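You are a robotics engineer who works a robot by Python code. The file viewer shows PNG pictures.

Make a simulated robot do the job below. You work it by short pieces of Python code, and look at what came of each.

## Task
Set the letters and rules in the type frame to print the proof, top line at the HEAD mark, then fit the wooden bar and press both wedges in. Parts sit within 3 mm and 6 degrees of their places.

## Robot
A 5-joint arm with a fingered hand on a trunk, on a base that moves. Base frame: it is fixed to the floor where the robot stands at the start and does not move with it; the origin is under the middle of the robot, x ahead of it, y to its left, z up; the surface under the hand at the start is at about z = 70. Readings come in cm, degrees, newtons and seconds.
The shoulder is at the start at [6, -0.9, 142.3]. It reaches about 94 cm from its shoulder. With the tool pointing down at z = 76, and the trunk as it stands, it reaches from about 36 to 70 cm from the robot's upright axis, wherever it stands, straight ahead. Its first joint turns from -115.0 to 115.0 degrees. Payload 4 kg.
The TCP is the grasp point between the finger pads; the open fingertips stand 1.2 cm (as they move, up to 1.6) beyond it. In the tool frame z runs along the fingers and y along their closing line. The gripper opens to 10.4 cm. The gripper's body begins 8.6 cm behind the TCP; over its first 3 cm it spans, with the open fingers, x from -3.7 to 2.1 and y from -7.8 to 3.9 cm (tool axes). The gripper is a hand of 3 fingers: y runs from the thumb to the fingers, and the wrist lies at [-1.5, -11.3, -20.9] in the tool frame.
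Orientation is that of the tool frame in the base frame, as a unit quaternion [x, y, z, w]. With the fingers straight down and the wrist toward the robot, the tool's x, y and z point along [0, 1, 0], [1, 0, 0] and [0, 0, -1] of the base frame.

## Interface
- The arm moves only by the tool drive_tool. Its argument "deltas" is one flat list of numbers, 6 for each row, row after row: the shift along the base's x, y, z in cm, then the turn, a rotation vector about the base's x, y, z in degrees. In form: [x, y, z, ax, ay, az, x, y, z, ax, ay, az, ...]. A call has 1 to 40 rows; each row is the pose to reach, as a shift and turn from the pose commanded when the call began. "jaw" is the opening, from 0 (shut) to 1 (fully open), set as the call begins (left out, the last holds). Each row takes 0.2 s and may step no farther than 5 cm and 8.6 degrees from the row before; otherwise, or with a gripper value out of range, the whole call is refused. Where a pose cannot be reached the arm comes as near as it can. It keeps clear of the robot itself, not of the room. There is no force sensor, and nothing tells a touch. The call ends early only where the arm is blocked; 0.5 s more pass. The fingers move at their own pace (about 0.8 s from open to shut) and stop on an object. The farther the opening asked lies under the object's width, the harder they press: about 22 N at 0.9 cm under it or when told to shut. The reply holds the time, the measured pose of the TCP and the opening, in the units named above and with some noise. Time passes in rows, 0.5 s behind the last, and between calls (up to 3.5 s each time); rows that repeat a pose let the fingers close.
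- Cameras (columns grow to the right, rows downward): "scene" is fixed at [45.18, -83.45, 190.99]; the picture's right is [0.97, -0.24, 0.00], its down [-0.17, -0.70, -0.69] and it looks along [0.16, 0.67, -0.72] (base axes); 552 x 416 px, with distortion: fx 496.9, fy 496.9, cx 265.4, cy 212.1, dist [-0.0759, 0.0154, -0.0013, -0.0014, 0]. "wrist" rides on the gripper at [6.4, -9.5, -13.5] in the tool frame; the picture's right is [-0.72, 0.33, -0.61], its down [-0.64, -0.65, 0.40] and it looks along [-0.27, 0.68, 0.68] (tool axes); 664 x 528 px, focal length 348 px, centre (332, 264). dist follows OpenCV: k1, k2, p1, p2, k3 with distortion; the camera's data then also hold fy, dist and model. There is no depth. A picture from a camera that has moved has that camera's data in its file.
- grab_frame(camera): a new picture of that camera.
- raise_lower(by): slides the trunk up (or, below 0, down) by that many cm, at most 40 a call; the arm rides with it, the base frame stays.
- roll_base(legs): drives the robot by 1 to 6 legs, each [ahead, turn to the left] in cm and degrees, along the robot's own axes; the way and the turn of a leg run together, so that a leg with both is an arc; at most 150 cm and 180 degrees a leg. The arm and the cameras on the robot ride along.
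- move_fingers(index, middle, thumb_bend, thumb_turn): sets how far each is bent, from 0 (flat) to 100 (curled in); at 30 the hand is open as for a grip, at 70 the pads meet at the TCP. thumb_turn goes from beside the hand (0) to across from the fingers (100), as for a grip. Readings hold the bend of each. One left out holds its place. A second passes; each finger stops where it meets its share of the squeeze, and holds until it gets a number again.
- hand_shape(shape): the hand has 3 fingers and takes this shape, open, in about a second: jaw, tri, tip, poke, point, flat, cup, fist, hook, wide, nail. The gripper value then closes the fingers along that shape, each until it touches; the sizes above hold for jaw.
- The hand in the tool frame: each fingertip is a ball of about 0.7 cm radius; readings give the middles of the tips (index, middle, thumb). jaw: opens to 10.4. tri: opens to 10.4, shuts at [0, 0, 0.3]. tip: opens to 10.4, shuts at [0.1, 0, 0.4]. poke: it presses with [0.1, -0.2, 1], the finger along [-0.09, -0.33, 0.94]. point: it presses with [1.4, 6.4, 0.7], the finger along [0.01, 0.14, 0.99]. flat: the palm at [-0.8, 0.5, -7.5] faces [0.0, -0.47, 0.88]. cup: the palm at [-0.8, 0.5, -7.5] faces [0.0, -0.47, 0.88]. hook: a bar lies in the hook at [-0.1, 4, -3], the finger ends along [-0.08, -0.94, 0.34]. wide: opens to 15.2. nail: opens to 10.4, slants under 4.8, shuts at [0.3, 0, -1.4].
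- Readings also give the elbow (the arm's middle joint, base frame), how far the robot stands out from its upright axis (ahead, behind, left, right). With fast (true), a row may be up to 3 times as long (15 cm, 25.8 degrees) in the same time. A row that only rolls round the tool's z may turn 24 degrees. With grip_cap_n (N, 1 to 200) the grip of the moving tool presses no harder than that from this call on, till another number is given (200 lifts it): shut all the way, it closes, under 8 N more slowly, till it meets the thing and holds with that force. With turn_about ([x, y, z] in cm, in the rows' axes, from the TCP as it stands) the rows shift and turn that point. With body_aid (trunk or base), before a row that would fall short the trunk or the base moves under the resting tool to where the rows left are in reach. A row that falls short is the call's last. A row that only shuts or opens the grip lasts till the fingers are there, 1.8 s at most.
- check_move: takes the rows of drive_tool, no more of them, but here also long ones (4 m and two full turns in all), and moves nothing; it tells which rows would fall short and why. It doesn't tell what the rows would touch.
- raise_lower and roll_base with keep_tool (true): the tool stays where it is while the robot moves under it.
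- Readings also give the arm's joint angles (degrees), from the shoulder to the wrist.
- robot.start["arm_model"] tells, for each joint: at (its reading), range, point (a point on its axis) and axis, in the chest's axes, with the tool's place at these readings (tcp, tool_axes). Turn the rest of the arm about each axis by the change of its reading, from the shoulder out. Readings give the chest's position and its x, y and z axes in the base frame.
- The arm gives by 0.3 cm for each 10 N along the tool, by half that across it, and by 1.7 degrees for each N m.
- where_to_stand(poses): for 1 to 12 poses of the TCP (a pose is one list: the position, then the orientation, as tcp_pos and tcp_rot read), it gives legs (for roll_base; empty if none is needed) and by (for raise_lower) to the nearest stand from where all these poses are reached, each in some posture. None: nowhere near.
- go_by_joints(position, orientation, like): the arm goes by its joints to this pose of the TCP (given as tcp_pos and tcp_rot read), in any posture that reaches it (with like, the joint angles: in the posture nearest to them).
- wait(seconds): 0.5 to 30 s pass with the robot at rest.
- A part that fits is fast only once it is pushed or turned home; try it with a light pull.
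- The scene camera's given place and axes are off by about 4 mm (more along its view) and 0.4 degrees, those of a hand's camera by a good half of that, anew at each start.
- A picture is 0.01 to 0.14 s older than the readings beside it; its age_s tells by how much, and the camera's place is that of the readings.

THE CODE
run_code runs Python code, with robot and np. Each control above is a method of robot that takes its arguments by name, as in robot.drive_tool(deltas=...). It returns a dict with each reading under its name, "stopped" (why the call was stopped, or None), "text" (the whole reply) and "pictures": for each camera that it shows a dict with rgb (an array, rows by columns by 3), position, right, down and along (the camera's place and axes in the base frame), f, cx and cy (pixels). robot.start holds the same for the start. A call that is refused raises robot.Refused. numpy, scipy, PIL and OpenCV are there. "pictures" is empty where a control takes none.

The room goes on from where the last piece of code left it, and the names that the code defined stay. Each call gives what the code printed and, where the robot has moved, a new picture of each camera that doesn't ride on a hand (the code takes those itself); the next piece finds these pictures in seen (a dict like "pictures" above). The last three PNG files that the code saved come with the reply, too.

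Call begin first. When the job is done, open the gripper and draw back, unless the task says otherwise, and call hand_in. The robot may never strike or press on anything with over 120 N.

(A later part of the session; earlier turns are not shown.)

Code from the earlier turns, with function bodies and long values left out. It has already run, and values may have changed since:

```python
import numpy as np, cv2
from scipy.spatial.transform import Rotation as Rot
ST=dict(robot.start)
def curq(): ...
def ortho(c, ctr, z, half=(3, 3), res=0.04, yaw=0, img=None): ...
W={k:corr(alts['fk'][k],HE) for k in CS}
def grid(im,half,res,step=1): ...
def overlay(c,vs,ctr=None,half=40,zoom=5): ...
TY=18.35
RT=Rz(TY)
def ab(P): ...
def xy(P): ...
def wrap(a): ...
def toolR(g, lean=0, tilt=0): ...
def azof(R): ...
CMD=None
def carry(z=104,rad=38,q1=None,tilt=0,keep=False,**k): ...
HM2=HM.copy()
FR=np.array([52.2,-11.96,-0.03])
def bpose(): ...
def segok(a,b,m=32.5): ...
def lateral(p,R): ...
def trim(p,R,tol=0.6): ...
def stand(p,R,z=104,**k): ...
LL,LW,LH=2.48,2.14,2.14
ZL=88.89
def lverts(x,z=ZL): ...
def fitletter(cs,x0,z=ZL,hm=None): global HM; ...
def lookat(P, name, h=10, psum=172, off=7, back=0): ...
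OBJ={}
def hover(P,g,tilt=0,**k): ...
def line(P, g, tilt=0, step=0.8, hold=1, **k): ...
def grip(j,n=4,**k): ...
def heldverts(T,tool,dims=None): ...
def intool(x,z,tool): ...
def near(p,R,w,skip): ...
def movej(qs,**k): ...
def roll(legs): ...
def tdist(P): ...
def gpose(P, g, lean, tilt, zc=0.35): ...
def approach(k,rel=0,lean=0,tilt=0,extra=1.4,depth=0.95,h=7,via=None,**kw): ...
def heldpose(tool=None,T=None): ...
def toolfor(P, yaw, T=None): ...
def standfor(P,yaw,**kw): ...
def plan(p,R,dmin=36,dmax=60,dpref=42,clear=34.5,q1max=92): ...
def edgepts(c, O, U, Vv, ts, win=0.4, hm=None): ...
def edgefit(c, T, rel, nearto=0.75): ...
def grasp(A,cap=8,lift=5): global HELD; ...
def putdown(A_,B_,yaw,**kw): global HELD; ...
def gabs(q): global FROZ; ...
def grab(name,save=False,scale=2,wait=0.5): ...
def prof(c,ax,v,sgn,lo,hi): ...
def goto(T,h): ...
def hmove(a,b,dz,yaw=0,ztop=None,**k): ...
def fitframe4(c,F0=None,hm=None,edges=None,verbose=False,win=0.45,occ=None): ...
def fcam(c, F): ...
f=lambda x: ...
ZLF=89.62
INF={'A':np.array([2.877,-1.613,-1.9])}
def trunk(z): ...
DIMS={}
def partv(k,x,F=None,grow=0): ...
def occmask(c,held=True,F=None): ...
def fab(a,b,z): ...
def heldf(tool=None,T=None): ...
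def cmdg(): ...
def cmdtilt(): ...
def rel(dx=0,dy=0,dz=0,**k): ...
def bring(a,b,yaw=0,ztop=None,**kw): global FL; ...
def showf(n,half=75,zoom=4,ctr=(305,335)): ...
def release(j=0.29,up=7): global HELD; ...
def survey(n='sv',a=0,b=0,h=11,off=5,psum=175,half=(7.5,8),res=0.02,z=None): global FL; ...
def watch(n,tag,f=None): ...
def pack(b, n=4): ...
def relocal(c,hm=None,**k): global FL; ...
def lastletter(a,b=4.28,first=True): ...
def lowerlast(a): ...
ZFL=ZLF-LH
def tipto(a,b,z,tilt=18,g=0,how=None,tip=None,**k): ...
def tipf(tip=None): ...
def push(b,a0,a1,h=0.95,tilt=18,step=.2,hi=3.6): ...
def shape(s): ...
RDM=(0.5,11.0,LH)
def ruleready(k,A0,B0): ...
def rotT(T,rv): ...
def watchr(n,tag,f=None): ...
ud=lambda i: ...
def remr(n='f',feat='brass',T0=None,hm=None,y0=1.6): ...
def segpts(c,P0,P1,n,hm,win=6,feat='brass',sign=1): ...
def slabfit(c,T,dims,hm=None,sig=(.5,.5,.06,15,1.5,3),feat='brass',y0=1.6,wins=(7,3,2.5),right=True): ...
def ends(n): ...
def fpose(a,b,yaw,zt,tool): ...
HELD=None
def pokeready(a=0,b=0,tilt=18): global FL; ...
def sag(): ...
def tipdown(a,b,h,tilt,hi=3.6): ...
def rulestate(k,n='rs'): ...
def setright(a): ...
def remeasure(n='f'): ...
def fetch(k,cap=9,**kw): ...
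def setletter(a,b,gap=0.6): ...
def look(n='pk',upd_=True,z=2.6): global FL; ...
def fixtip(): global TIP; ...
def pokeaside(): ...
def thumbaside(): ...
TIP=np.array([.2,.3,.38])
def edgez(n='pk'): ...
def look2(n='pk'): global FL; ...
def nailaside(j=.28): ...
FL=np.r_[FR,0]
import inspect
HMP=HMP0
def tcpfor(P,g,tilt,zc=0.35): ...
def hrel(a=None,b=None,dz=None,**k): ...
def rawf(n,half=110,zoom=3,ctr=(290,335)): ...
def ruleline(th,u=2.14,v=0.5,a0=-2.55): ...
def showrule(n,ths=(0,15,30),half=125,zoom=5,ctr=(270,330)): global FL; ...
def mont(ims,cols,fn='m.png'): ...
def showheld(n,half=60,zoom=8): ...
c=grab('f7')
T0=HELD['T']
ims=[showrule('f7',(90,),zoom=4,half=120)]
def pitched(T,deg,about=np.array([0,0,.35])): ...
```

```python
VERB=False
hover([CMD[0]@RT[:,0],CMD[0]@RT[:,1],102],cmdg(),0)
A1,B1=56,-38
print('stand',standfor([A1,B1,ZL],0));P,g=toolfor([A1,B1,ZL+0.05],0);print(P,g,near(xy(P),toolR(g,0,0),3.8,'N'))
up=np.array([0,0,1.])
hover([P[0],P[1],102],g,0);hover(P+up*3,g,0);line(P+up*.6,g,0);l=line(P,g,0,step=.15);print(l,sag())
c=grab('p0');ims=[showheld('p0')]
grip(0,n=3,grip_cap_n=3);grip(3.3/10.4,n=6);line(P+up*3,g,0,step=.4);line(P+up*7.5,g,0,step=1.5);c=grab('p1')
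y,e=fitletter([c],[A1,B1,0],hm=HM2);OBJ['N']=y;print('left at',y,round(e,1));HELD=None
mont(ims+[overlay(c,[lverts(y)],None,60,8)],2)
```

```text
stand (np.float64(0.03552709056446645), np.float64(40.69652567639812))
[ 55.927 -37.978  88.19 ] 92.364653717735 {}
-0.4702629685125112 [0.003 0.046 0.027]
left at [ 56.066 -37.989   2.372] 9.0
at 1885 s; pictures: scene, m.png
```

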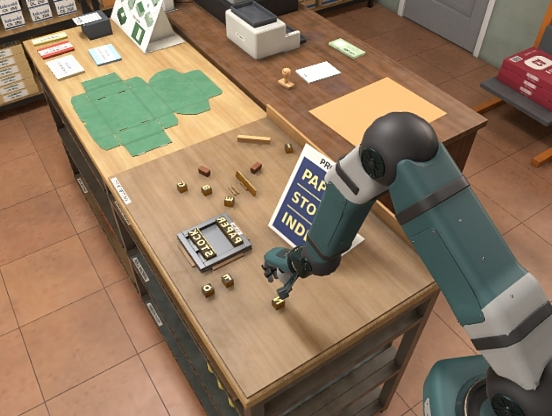

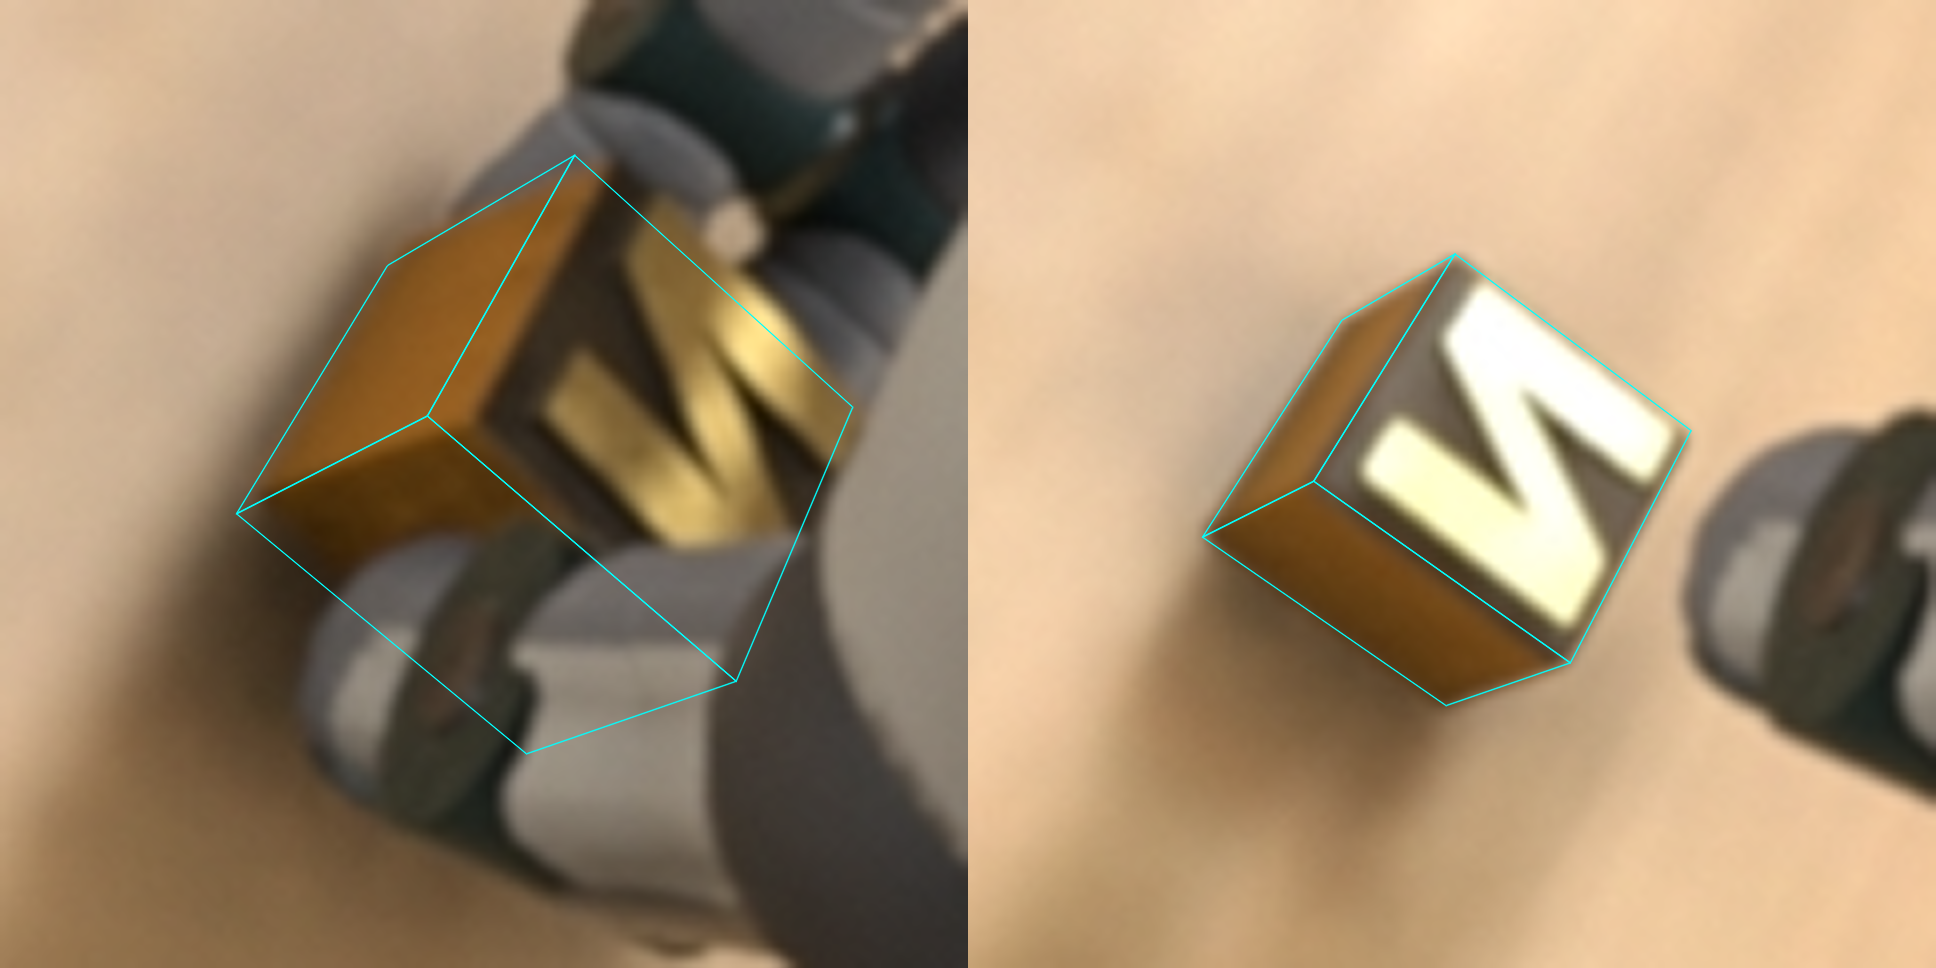

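```python
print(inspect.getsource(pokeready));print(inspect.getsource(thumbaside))
carry(104,47);grip(1,n=5,grip_cap_n=200)
R_=toolR(0,0,18);print(stand(xy(fab(-2,0,ZFL+1)),R_),bpose())
shape('tip')
im=survey();mont([im],1)
```

```text
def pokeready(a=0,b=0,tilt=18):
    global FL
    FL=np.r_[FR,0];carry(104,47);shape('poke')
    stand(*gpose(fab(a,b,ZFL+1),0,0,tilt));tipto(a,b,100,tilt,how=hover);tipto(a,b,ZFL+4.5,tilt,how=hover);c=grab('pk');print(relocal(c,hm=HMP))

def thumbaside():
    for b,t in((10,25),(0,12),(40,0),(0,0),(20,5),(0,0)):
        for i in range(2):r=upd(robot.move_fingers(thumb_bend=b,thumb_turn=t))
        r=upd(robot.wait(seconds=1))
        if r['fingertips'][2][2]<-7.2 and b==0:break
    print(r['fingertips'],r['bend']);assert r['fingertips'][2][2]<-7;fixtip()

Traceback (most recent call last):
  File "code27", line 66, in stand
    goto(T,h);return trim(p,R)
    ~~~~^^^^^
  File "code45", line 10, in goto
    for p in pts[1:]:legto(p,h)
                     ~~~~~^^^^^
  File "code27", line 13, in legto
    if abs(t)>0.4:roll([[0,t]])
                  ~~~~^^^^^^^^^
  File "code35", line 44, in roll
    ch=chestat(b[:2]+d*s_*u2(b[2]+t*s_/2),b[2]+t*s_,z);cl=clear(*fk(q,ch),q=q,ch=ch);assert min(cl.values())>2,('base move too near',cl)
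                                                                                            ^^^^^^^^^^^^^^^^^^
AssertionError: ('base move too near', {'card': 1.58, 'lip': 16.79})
at 1893 s; pictures: scene
```

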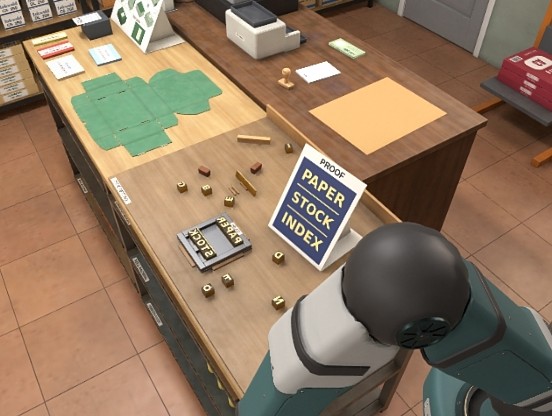

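```python
print(bpose(),curq())
def stand(p,R,z=104,**k):
    e,d=lateral(p,R)
    if abs(e)<2.5 and k.get('dmin',36)-1<=d<=k.get('dmax',60) and abs(wrap(azof(R)-bpose()[2]))<96:
        if abs(e)>0.6:carry(z,47,keep=True)
        return trim(p,R)
    pl=plan(p,R,**k);assert pl,'no stand'
    _,T,h,d=pl
    carry(z,47,keep=True)
    if abs(h-bpose()[2])>25 or not segok(bpose()[:2],T) or abs(wrap(np.degrees(np.arctan2(*(T-bpose()[:2])[::-1]))-bpose()[2]+90)%180-90)>25: carry(z,47,q1=0,keep=True)
    try:goto(T,h)
    except AssertionError as ex:
        if 'too near' not in str(ex):raise
        print('going higher');carry(116,47,keep=True);goto(T,h);carry(z,47,keep=True)
    return trim(p,R)
R_=toolR(0,0,18);print(plan(xy(fab(-2,0,ZFL+1)),R_));print(stand(xy(fab(-2,0,ZFL+1)),R_),bpose())
```

```text
[ 64.283 -92.616 153.556] [ -0.1  34.8 129.6 -21.3   0. ]
(np.float64(9.425207790049715), array([ -9.019, -19.572]), np.float64(90.0), np.float64(42.0))
going higher
(np.float64(-0.17853029110528137), np.float64(41.07027409815561)) [ -8.11  -19.751  89.8  ]
at 1923 s; pictures: scene
```

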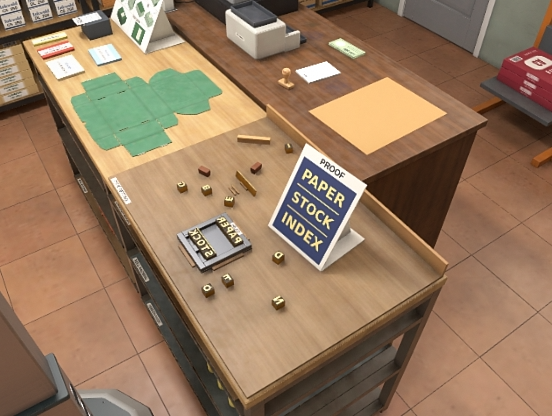

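```python
carry(104,47,q1=90);shape('tip')
im=survey();mont([im],1)
```

```text
tip [[0.01, 5.88, 0.27], [-0.86, -0.37, -4.71], [-0.03, -5.89, 0.21]] [31.0, 93.0, 33.0, 97.0]
frame [ 0.094 -0.015 -0.079  0.11 ] (41, 42, 0.026)
at 1939 s; pictures: scene, m.png
```

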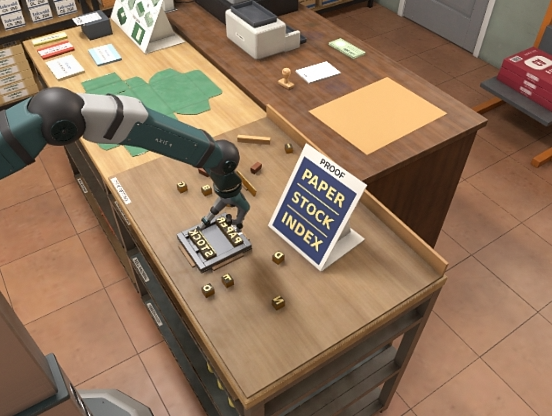

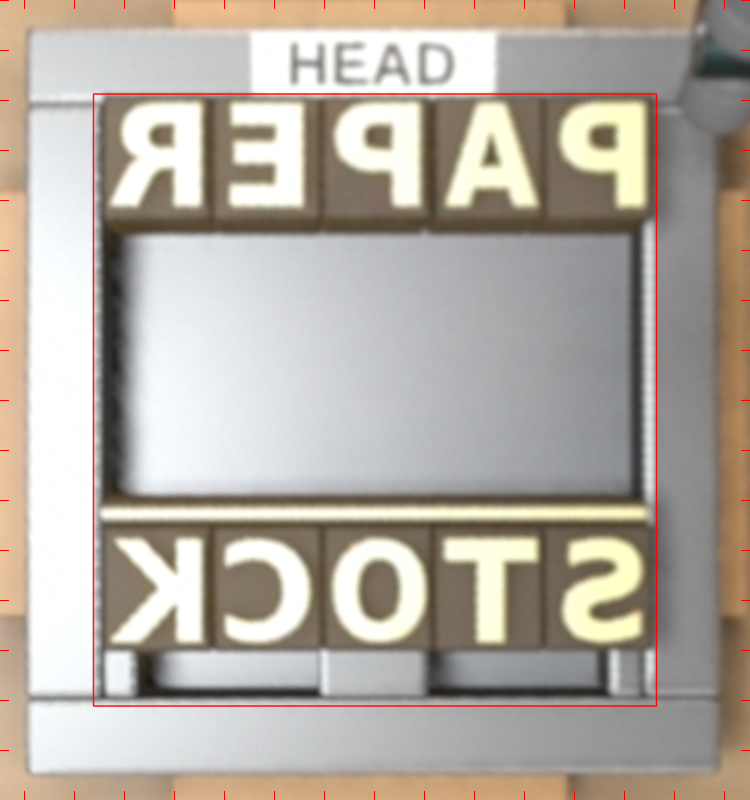

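```python
pokeready(-2,0);fixtip();print(TIP)
def push2(b,a0,a1,h0=2.08,h1=1.98,tilt=18,step=.12,hi=3.6,ret=True):
    tipto(a0,b,ZFL+hi,tilt,step=1.2);c=grab('pk');relocal(c,hm=HMP);fixtip()
    tipto(a0,b,ZFL+h0+.5,tilt,step=.5);s0=sag();tipto(a0,b,ZFL+h0,tilt,step=.25);s1=sag()
    if s1[2]>.3:print('touch?',s0,s1)
    tipto(a1,b,ZFL+h1,tilt,step=step,hold=2);c=grab('pk');F0=FL.copy();F,i=fitframe4(c,hm=HMP,occ=occmask(c))
    print('push',b,'give',(F-F0)[[0,1,3]],'sag',sag(),'tip',ST['fingertips'][0]);im=overlay(c,[],(305,335),100,3)
    if ret:tipto(a1-.45,b,ZFL+h1+.1,tilt,step=.3);tipto(a1-.45,b,ZFL+hi,tilt,step=.8)
    return im
im=push2(-0.08,-6.15,-4.75)
c=grab('pk');mont([im,overlay(c,[],(305,335),100,3)],2)
```

```text
poke [[0.2, -0.02, 0.28], [-0.94, -0.35, -4.79], [0.64, -0.21, -4.12]] [71.0, 93.0, 100.0, 100.0]
note: pk reading - command [0.179 0.012 0.678] [ 0.076 -0.118  0.63 ]
frame reading rejected [-0.113 -0.074  0.076 -0.702] (16, 23, 0.012)
(array([0., 0., 0., 0.]), None)
[0.21 0.13 0.37]
push -0.08 give [-0.092 -0.014  0.11 ] sag [ 0.004 -0.006 -0.088] tip [0.15, 0.09, 0.22]
at 1963 s; pictures: scene, m.png
```

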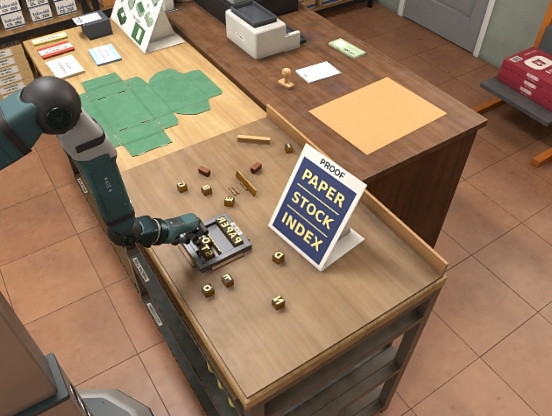

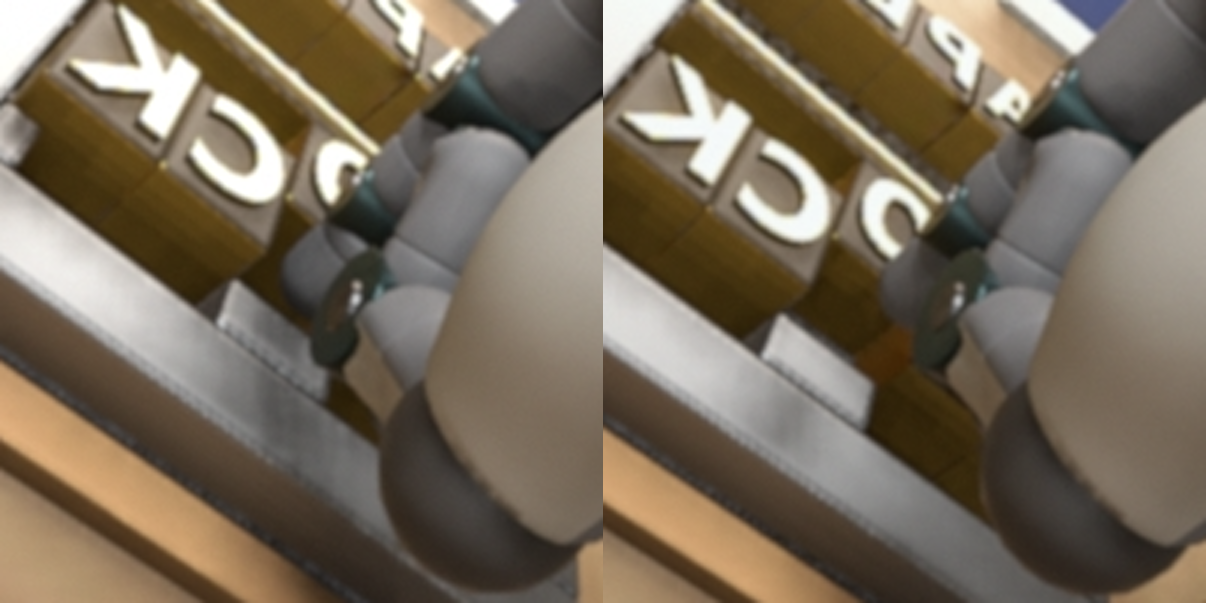

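```python
def pokeready(a=0,b=0,tilt=18):
    global FL
    FL=np.r_[FR,0];carry(104,47);shape('poke');fixtip()
    stand(*gpose(fab(a,b,ZFL+1),0,0,tilt));tipto(a,b,100,tilt,how=hover);tipto(a,b,ZFL+4.5,tilt,how=hover);c=grab('pk');print(relocal(c,hm=HMP))
COL=dict(S=-4.48,T=-2.28,O=-0.08,C=2.12,K=4.32)
INF['O'][0]=-2.8;INF['R1'][0]=-1.3
ims=[]
for k in 'CTKS':
    ims.append(push2(COL[k],-6.15,-4.8));INF[k][0]=-2.85
mont(ims,2)
```

```text
push 2.12 give [ 0.134 -0.006  0.064] sag [ 0.058 -0.084 -0.042] tip [0.16, -0.01, 0.28]
frame reading rejected [-0.665 -0.093  0.373  0.667] (14, 18, 0.007)
push -2.28 give [ 0.377 -0.076 -0.04 ] sag [-0.084 -0.071 -0.021] tip [0.24, -0.01, 0.31]
push 4.32 give [-0.048 -0.05  -0.07 ] sag [-0.14  -0.055 -0.063] tip [0.23, 0.0, 0.25]
frame reading rejected [-0.503 -0.333  0.1    0.553] (16, 19, 0.006)
push -4.48 give [-0.582 -0.355  0.434] sag [-0.065  0.05   0.015] tip [0.12, -0.09, 0.32]
at 1998 s; pictures: scene, m.png
```

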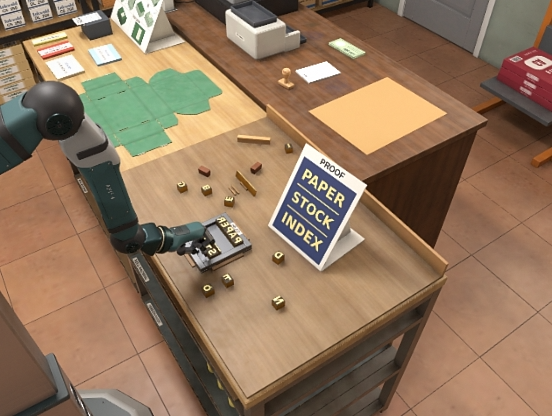

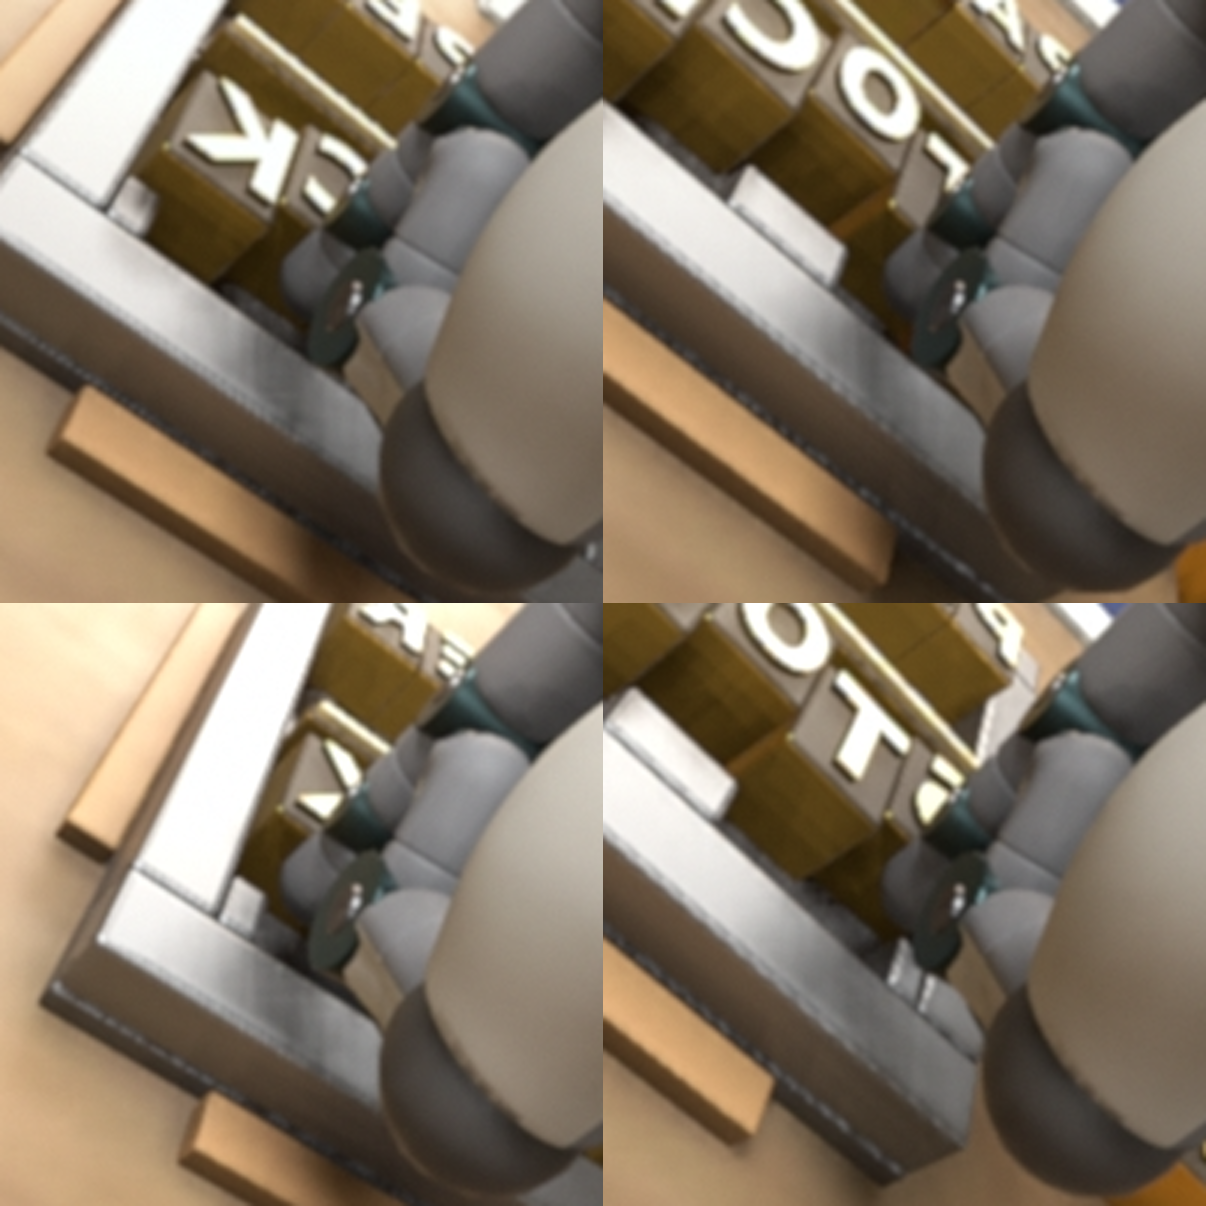

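```python
tipto(-5,-3,ZFL+9,18,step=1.5)
im=survey();mont([im],1)
```

```text
frame [ 0.049 -0.022 -0.262  0.142] (41, 37, 0.025)
at 2002 s; pictures: scene, m.png
```

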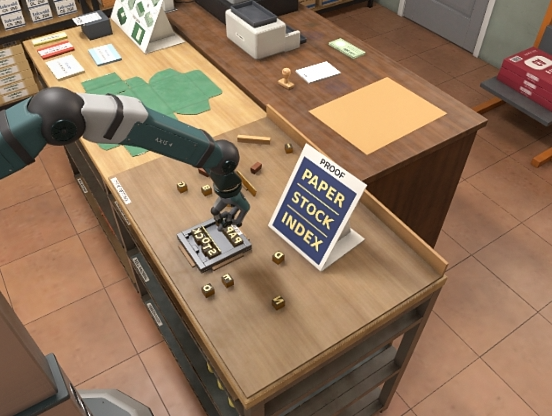

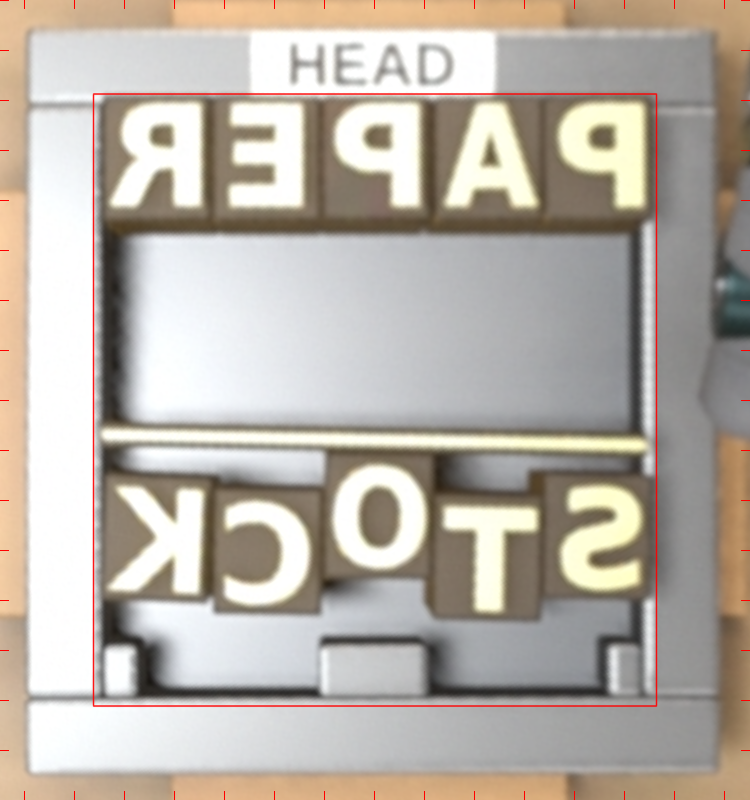

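```python
def push3(b,back0,back1,h0=1.0,h1=0.95,tilt=18,step=.15,hi=3.6,pre=.4):
    global FL
    FL=np.r_[FR,0]+[0.05,-0.02,0,0.06];a0=back0-.7-pre;a1=back1-.66
    tipto(a0,b,ZFL+hi,tilt,step=1.2);fixtip()
    tipto(a0,b,ZFL+max(h0+.5,2.2),tilt,step=.5);s0=sag();tipto(a0,b,ZFL+h0,tilt,step=.3);s1=sag()
    if s1[2]>.3:print('touch?',s0,s1);tipto(a0,b,ZFL+hi,tilt);raise RuntimeError('touch')
    tipto(a1,b,ZFL+h1,tilt,step=step,hold=2);c=grab('pk')
    print('push',b,'sag',sag(),'tip',ST['fingertips'][0],TIP);im=overlay(c,[],(305,335),100,3)
    tipto(a1-.4,b,ZFL+h1+.1,tilt,step=.3);tipto(a1-.4,b,ZFL+hi,tilt,step=.8)
    return im
tipto(-5,0,ZFL+8,18,how=hover)
for k,bk in (('C',-4.26),('T',-4.38),('K',-4.0),('S',-4.0)):push3(COL[k],bk,-3.45,2.05,1.85)
im=push3(COL['O'],-3.54,-2.2,1.9,1.4)
tipto(-3.3,-1,ZFL+9,18,step=1.5);mont([survey(),im],2)
```

```text
push 2.12 sag [-0.016 -0.022 -0.15 ] tip [0.23, 0.02, 0.26] [0.11 0.07 0.32]
push -2.28 sag [-0.023 -0.001 -0.016] tip [0.28, -0.06, 0.29] [0.21 0.1  0.34]
push 4.32 sag [0.087 0.016 0.045] tip [0.22, -0.01, 0.3] [0.15 0.04 0.3 ]
push -4.48 sag [-0.062  0.124 -0.07 ] tip [0.2, -0.11, 0.35] [0.23 0.16 0.33]
push -0.08 sag [-0.099 -0.032  0.022] tip [0.18, 0.06, 0.35] [ 0.19 -0.06  0.22]
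frame [ 0.081 -0.021 -0.074  0.022] (42, 38, 0.026)
at 2049 s; pictures: scene, m.png
```

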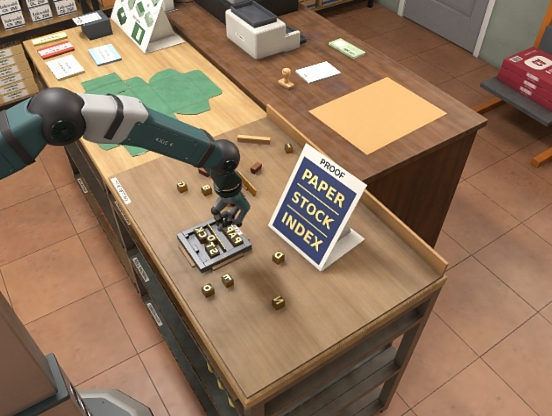

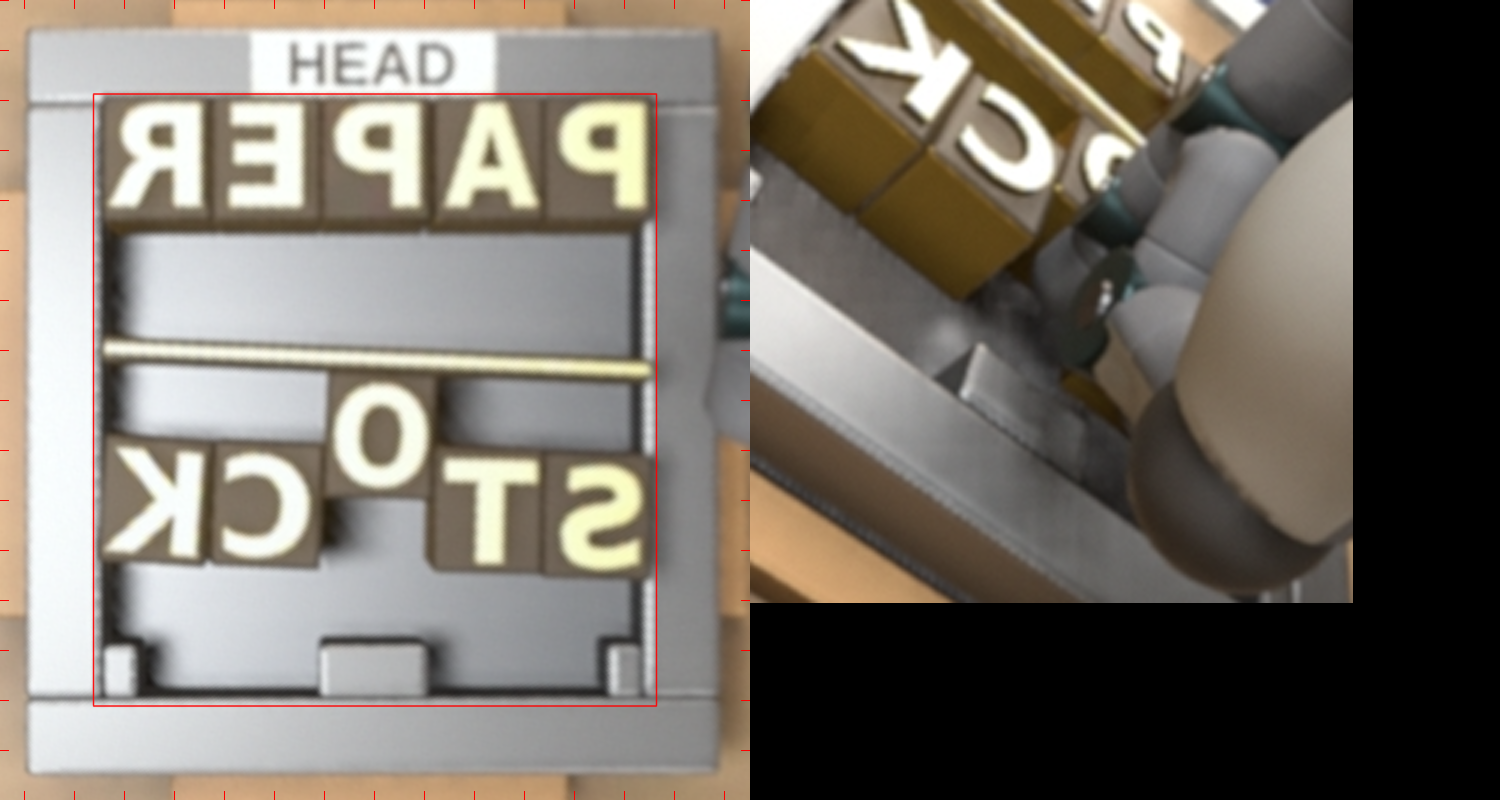

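```python
tipto(-4,-2,ZFL+8,18,how=hover)
for k,bk,b1 in (('T',-3.45,-2.1),('S',-3.55,-2.0),('C',-3.35,-2.2),('K',-3.25,-2.2)):push3(COL[k]-.1,bk,b1,1.5,1.1,pre=.3)
im=push3(COL['O']-.15,-1.95,-0.9,1.1,0.95)
tipto(-2,-1,ZFL+9,18,step=1.5);mont([survey(),im],2)
```

```text
push -2.38 sag [ 0.062 -0.02   0.052] tip [0.15, 0.06, 0.34] [0.15 0.06 0.34]
push -4.58 sag [ 0.045  0.037 -0.029] tip [0.23, 0.11, 0.31] [0.15 0.06 0.34]
push 2.02 sag [-0.046  0.142 -0.015] tip [0.23, 0.11, 0.31] [0.23 0.11 0.31]
push 4.220000000000001 sag [-0.011 -0.048 -0.052] tip [0.23, 0.11, 0.31] [0.23 0.11 0.31]
push -0.22999999999999998 sag [-0.013 -0.067  0.092] tip [0.27, 0.0, 0.3] [0.23 0.11 0.31]
frame [ 0.101 -0.046 -0.206  0.034] (41, 37, 0.026)
at 2098 s; pictures: scene, m.png
```

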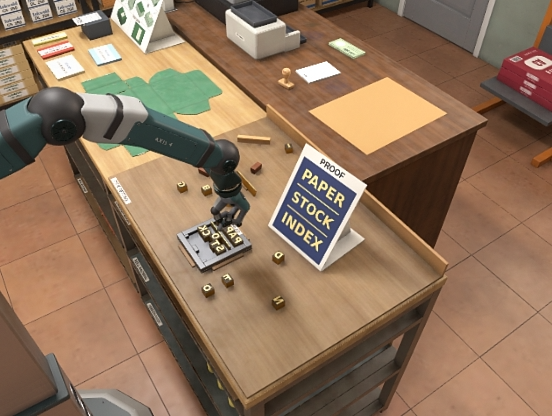

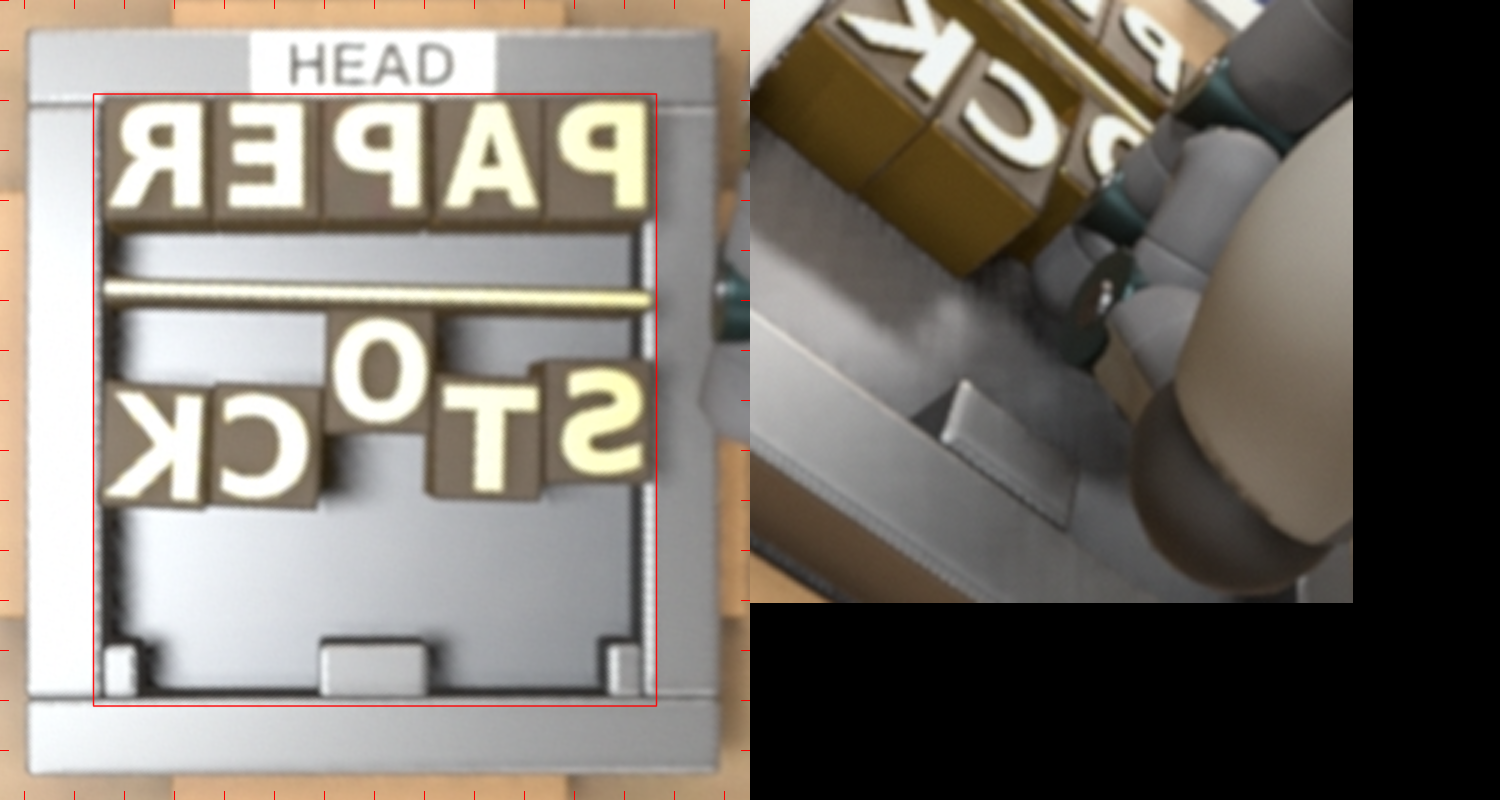

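```python
tipto(-3,-2,ZFL+8,18,how=hover)
for k,bk,b1 in (('T',-1.95,-0.85),('S',-1.65,-0.85),('C',-2.15,-0.85),('K',-2.15,-0.85)):push3(COL[k]-.12,bk,b1,1.1,0.95,pre=.4)
im=push3(COL['O']-.15,-0.7,0.6,1.1,0.95)
for k in 'TSCK':push3(COL[k]-.12,-0.85,0.6,1.1,0.95,pre=.4)
tipto(-1,3,ZFL+9,18,step=1.5)
for k in 'STOCK':INF[k][0]=1.85
INF['R1'][0]=3.35
mont([survey(),im],2)
```

```text
push -2.4 sag [-0.086  0.009 -0.048] tip [0.28, -0.1, 0.33] [0.28 0.06 0.25]
push -4.6000000000000005 sag [-0.09  -0.101 -0.006] tip [0.21, 0.06, 0.3] [ 0.28 -0.1   0.33]
push 2.0 sag [ 0.042  0.083 -0.041] tip [0.21, 0.06, 0.3] [0.21 0.06 0.3 ]
push 4.2 sag [0.105 0.064 0.06 ] tip [0.21, 0.06, 0.3] [0.21 0.06 0.3 ]
push -0.22999999999999998 sag [-0.074  0.022  0.018] tip [0.23, 0.02, 0.39] [0.21 0.06 0.3 ]
push -2.4 sag [-0.087  0.047 -0.041] tip [0.17, -0.24, 0.18] [ 0.28 -0.2   0.18]
push -4.6000000000000005 sag [-0.056 -0.078 -0.107] tip [0.27, -0.08, 0.27] [ 0.29 -0.01  0.31]
push 2.0 sag [-0.054 -0.054 -0.004] tip [0.31, 0.0, 0.27] [0.25 0.11 0.28]
push 4.2 sag [-0.014  0.021 -0.085] tip [0.27, 0.0, 0.33] [0.3  0.07 0.3 ]
frame [0.028 0.027 0.124 0.022] (42, 41, 0.024)
at 2186 s; pictures: scene, m.png
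```

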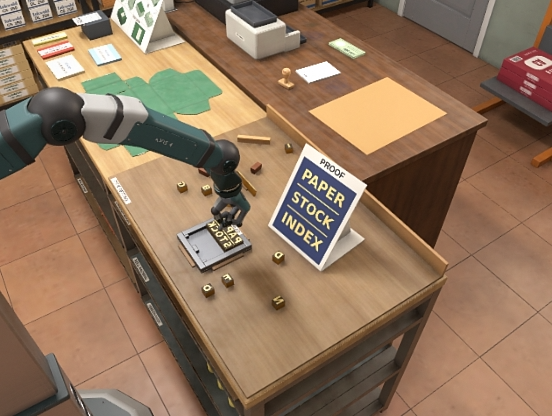

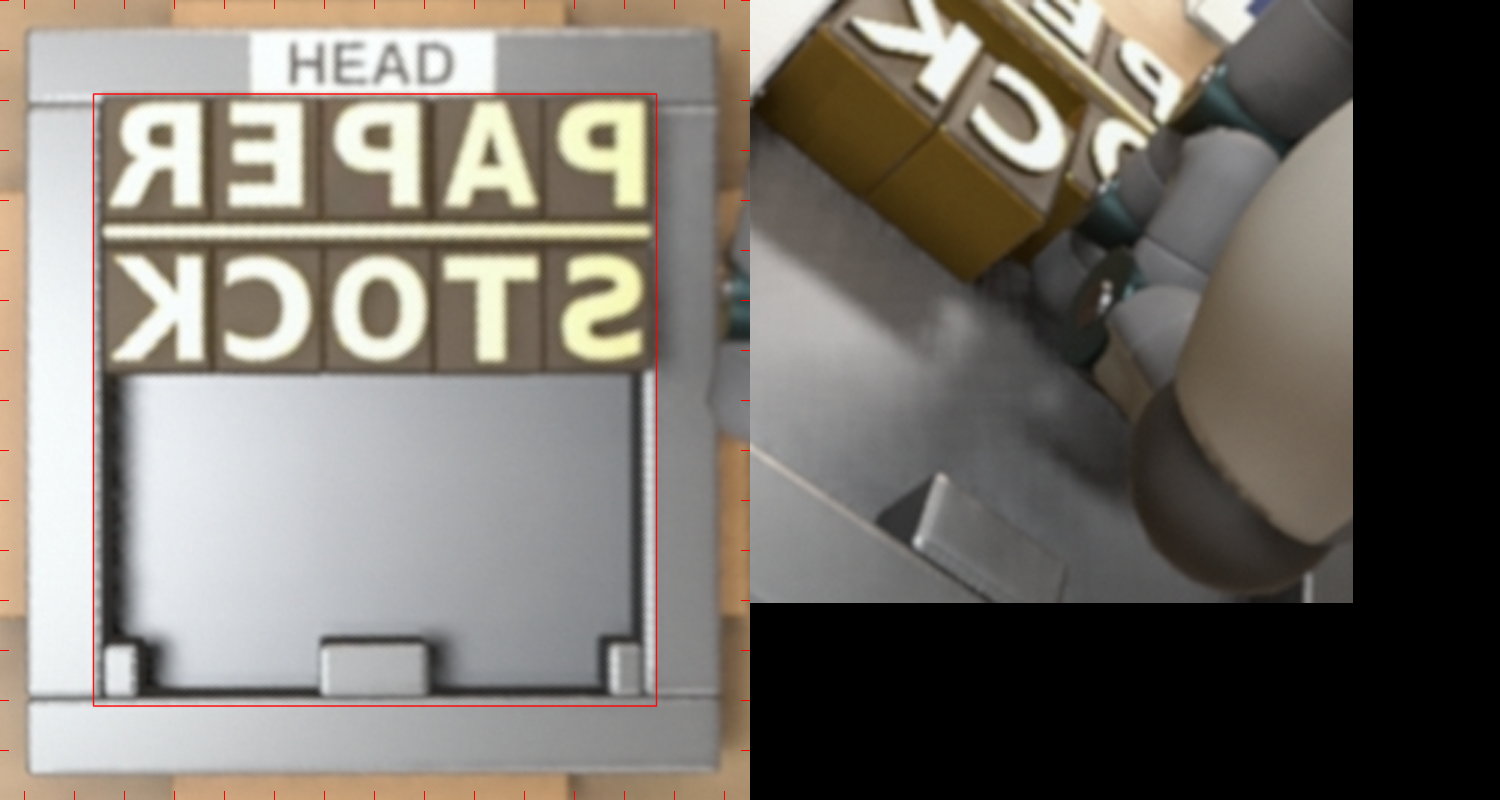

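```python
carry(104,47);shape('jaw');shape('tri')
print(stand(*gpose([71.4,2.95,88.3],0,0,0),dmax=50),bpose());grip(.22)
hover([71.4,2.95,100],0,jaw=.22);hover([71.4,2.95,92.5],0)
y=ruleready('R2',71.4,2.95);ims=[overlay(W['ru'],[heldverts(intool(y[[0,1,3]],ZL,CMD),CMD,RDM)],(275,330),130,3)]
assert abs(y[0]-71.4)<.3 and abs(y[1]-2.95)<.4
P=np.array([y[0],y[1],ZL-.6+.35]);line(P+[0,0,2],y[3],jaw=.19);print(line(P,y[3],step=.5));y=ruleready('R2',y[0],y[1])
T0=intool(y[[0,1,3]],ZL,CMD);ims.append(overlay(W['ru'],[heldverts(T0,CMD,RDM)],(275,330),130,3));print(T0[0],sag(),ST['fingertips']);mont(ims,2)
```

```text
jaw [[0.61, 5.45, 0.38], [-1.07, 5.88, 0.36], [0.13, -6.03, 0.03]] [32.0, 30.0, 34.0, 97.0]
tri [[0.88, 5.84, 0.31], [-0.92, 5.86, 0.42], [0.13, -6.03, 0.03]] [30.0, 30.0, 34.0, 97.0]
Traceback (most recent call last):
  File "code138", line 2, in <module>
    print(stand(*gpose([71.4,2.95,88.3],0,0,0),dmax=50),bpose());grip(.22)
          ~~~~~^^^^^^^^^^^^^^^^^^^^^^^^^^^^^^^^^^^^^^^^
  File "code128", line 7, in stand
    pl=plan(p,R,**k);assert pl,'no stand'
                            ^^
AssertionError: no stand
at 2197 s; pictures: scene
```

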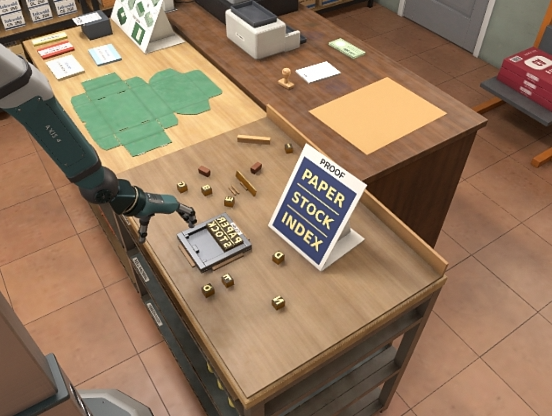

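```python
print(stand(*gpose([71.4,2.95,88.3],0,0,0),dmax=60),bpose());grip(.22)
hover([71.4,2.95,100],0,jaw=.22);hover([71.4,2.95,92.5],0)
y=ruleready('R2',71.4,2.95);ims=[overlay(W['ru'],[heldverts(intool(y[[0,1,3]],ZL,CMD),CMD,RDM)],(275,330),130,3)]
assert abs(y[0]-71.4)<.3 and abs(y[1]-2.95)<.4
P=np.array([y[0],y[1],ZL-.6+.35]);line(P+[0,0,2],y[3],jaw=.19);print(line(P,y[3],step=.5));y=ruleready('R2',y[0],y[1])
T0=intool(y[[0,1,3]],ZL,CMD);ims.append(overlay(W['ru'],[heldverts(T0,CMD,RDM)],(275,330),130,3));print(T0[0],sag(),ST['fingertips']);mont(ims,2)
```

```text
(np.float64(-0.1043990310809369), np.float64(55.20684960966054)) [ 1.413 -3.587 55.08 ]
rule at [71.718  2.941 88.8   -0.156  9.999] (0.08, [12, 12, 7])
Traceback (most recent call last):
  File "code139", line 4, in <module>
    assert abs(y[0]-71.4)<.3 and abs(y[1]-2.95)<.4
           ^^^^^^^^^^^^^^^^^^^^^^^^^^^^^^^^^^^^^^^
AssertionError
at 2219 s; pictures: scene
```

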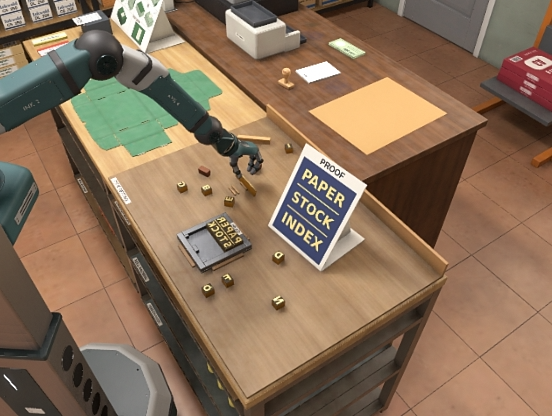

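```python
c=W['ru'];T,d,e=slabfit(c,intool([71.4,2.95,0],ZL,c['tool']),RDM,sig=(.5,.5,.02,1,.2,3));print(d,e)
T2,d2,e2=slabfit(c,intool([71.4,2.95,0],ZL,c['tool']),RDM,sig=(.5,.5,.02,1,.2,.1));print(d2,e2,heldpose(CMD,T2))
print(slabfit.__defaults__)
mont([overlay(c,[heldverts(T,CMD,RDM)],(275,350),120,4),overlay(c,[],(275,350),120,4)],2)
```

```text
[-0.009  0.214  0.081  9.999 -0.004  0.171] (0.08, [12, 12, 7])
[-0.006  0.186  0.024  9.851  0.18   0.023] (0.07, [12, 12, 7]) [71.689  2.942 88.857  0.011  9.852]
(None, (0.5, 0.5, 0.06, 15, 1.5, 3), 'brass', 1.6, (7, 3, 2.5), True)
at 2219 s; pictures: m.png
```

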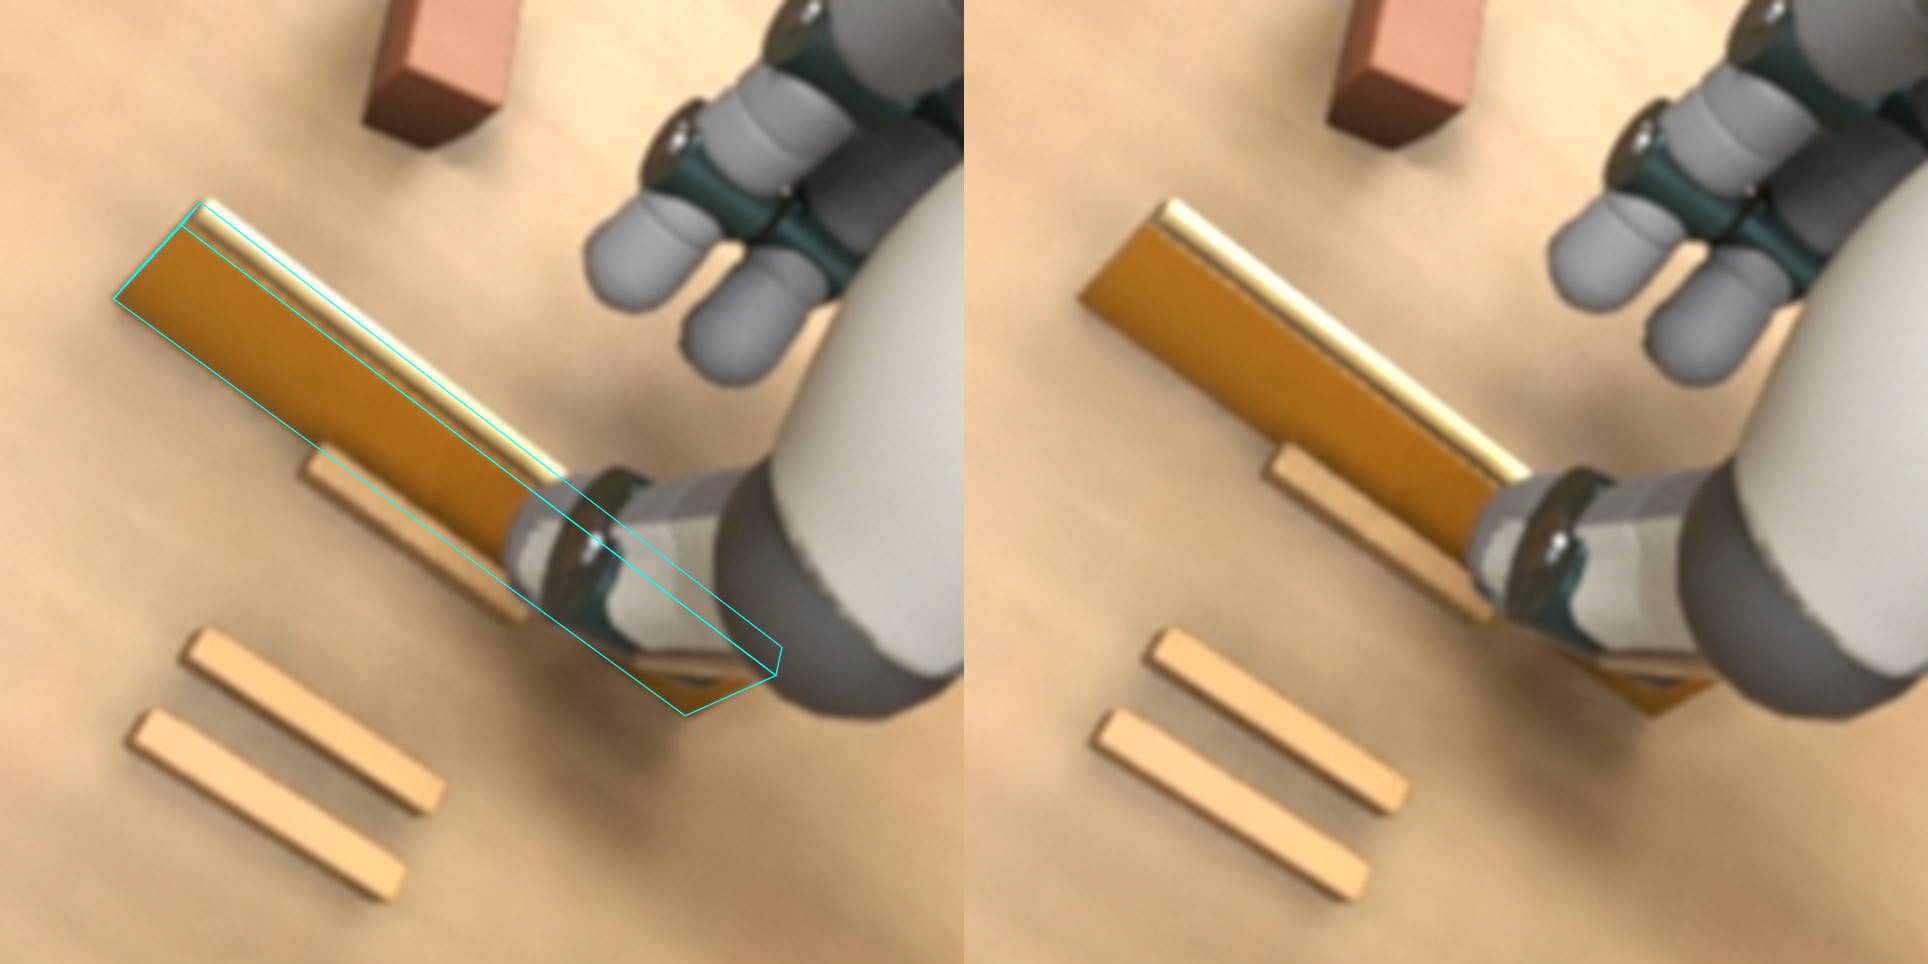

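```python
T,d,e=slabfit(c,intool([71.4,2.95,0],ZL,c['tool']),RDM,sig=(.5,.5,.03,15,.2,3));print(d,e,heldpose(c['tool'],T))
hover([71.4,2.95,99],0)
lookat([71.4,2.95],'ru0',h=9,off=5.5,back=-1,psum=165)
c0=W['ru0'];print(ab(c0['position']))
v=heldverts(T,c['tool'],RDM)
mont([overlay(c0,[v],None,110,4),grid(ortho(c0,xy([71,2.95]),ZL,(6.5,3.5),0.014,TY),(6.5,3.5),0.014)],2)
```

```text
[-0.009  0.216  0.084 10.009 -0.009  0.175] (0.08, [12, 12, 7]) [71.72   2.941 88.797 -0.16  10.01 ]
[ 69.361   3.777 111.815]
at 2223 s; pictures: scene, m.png
```

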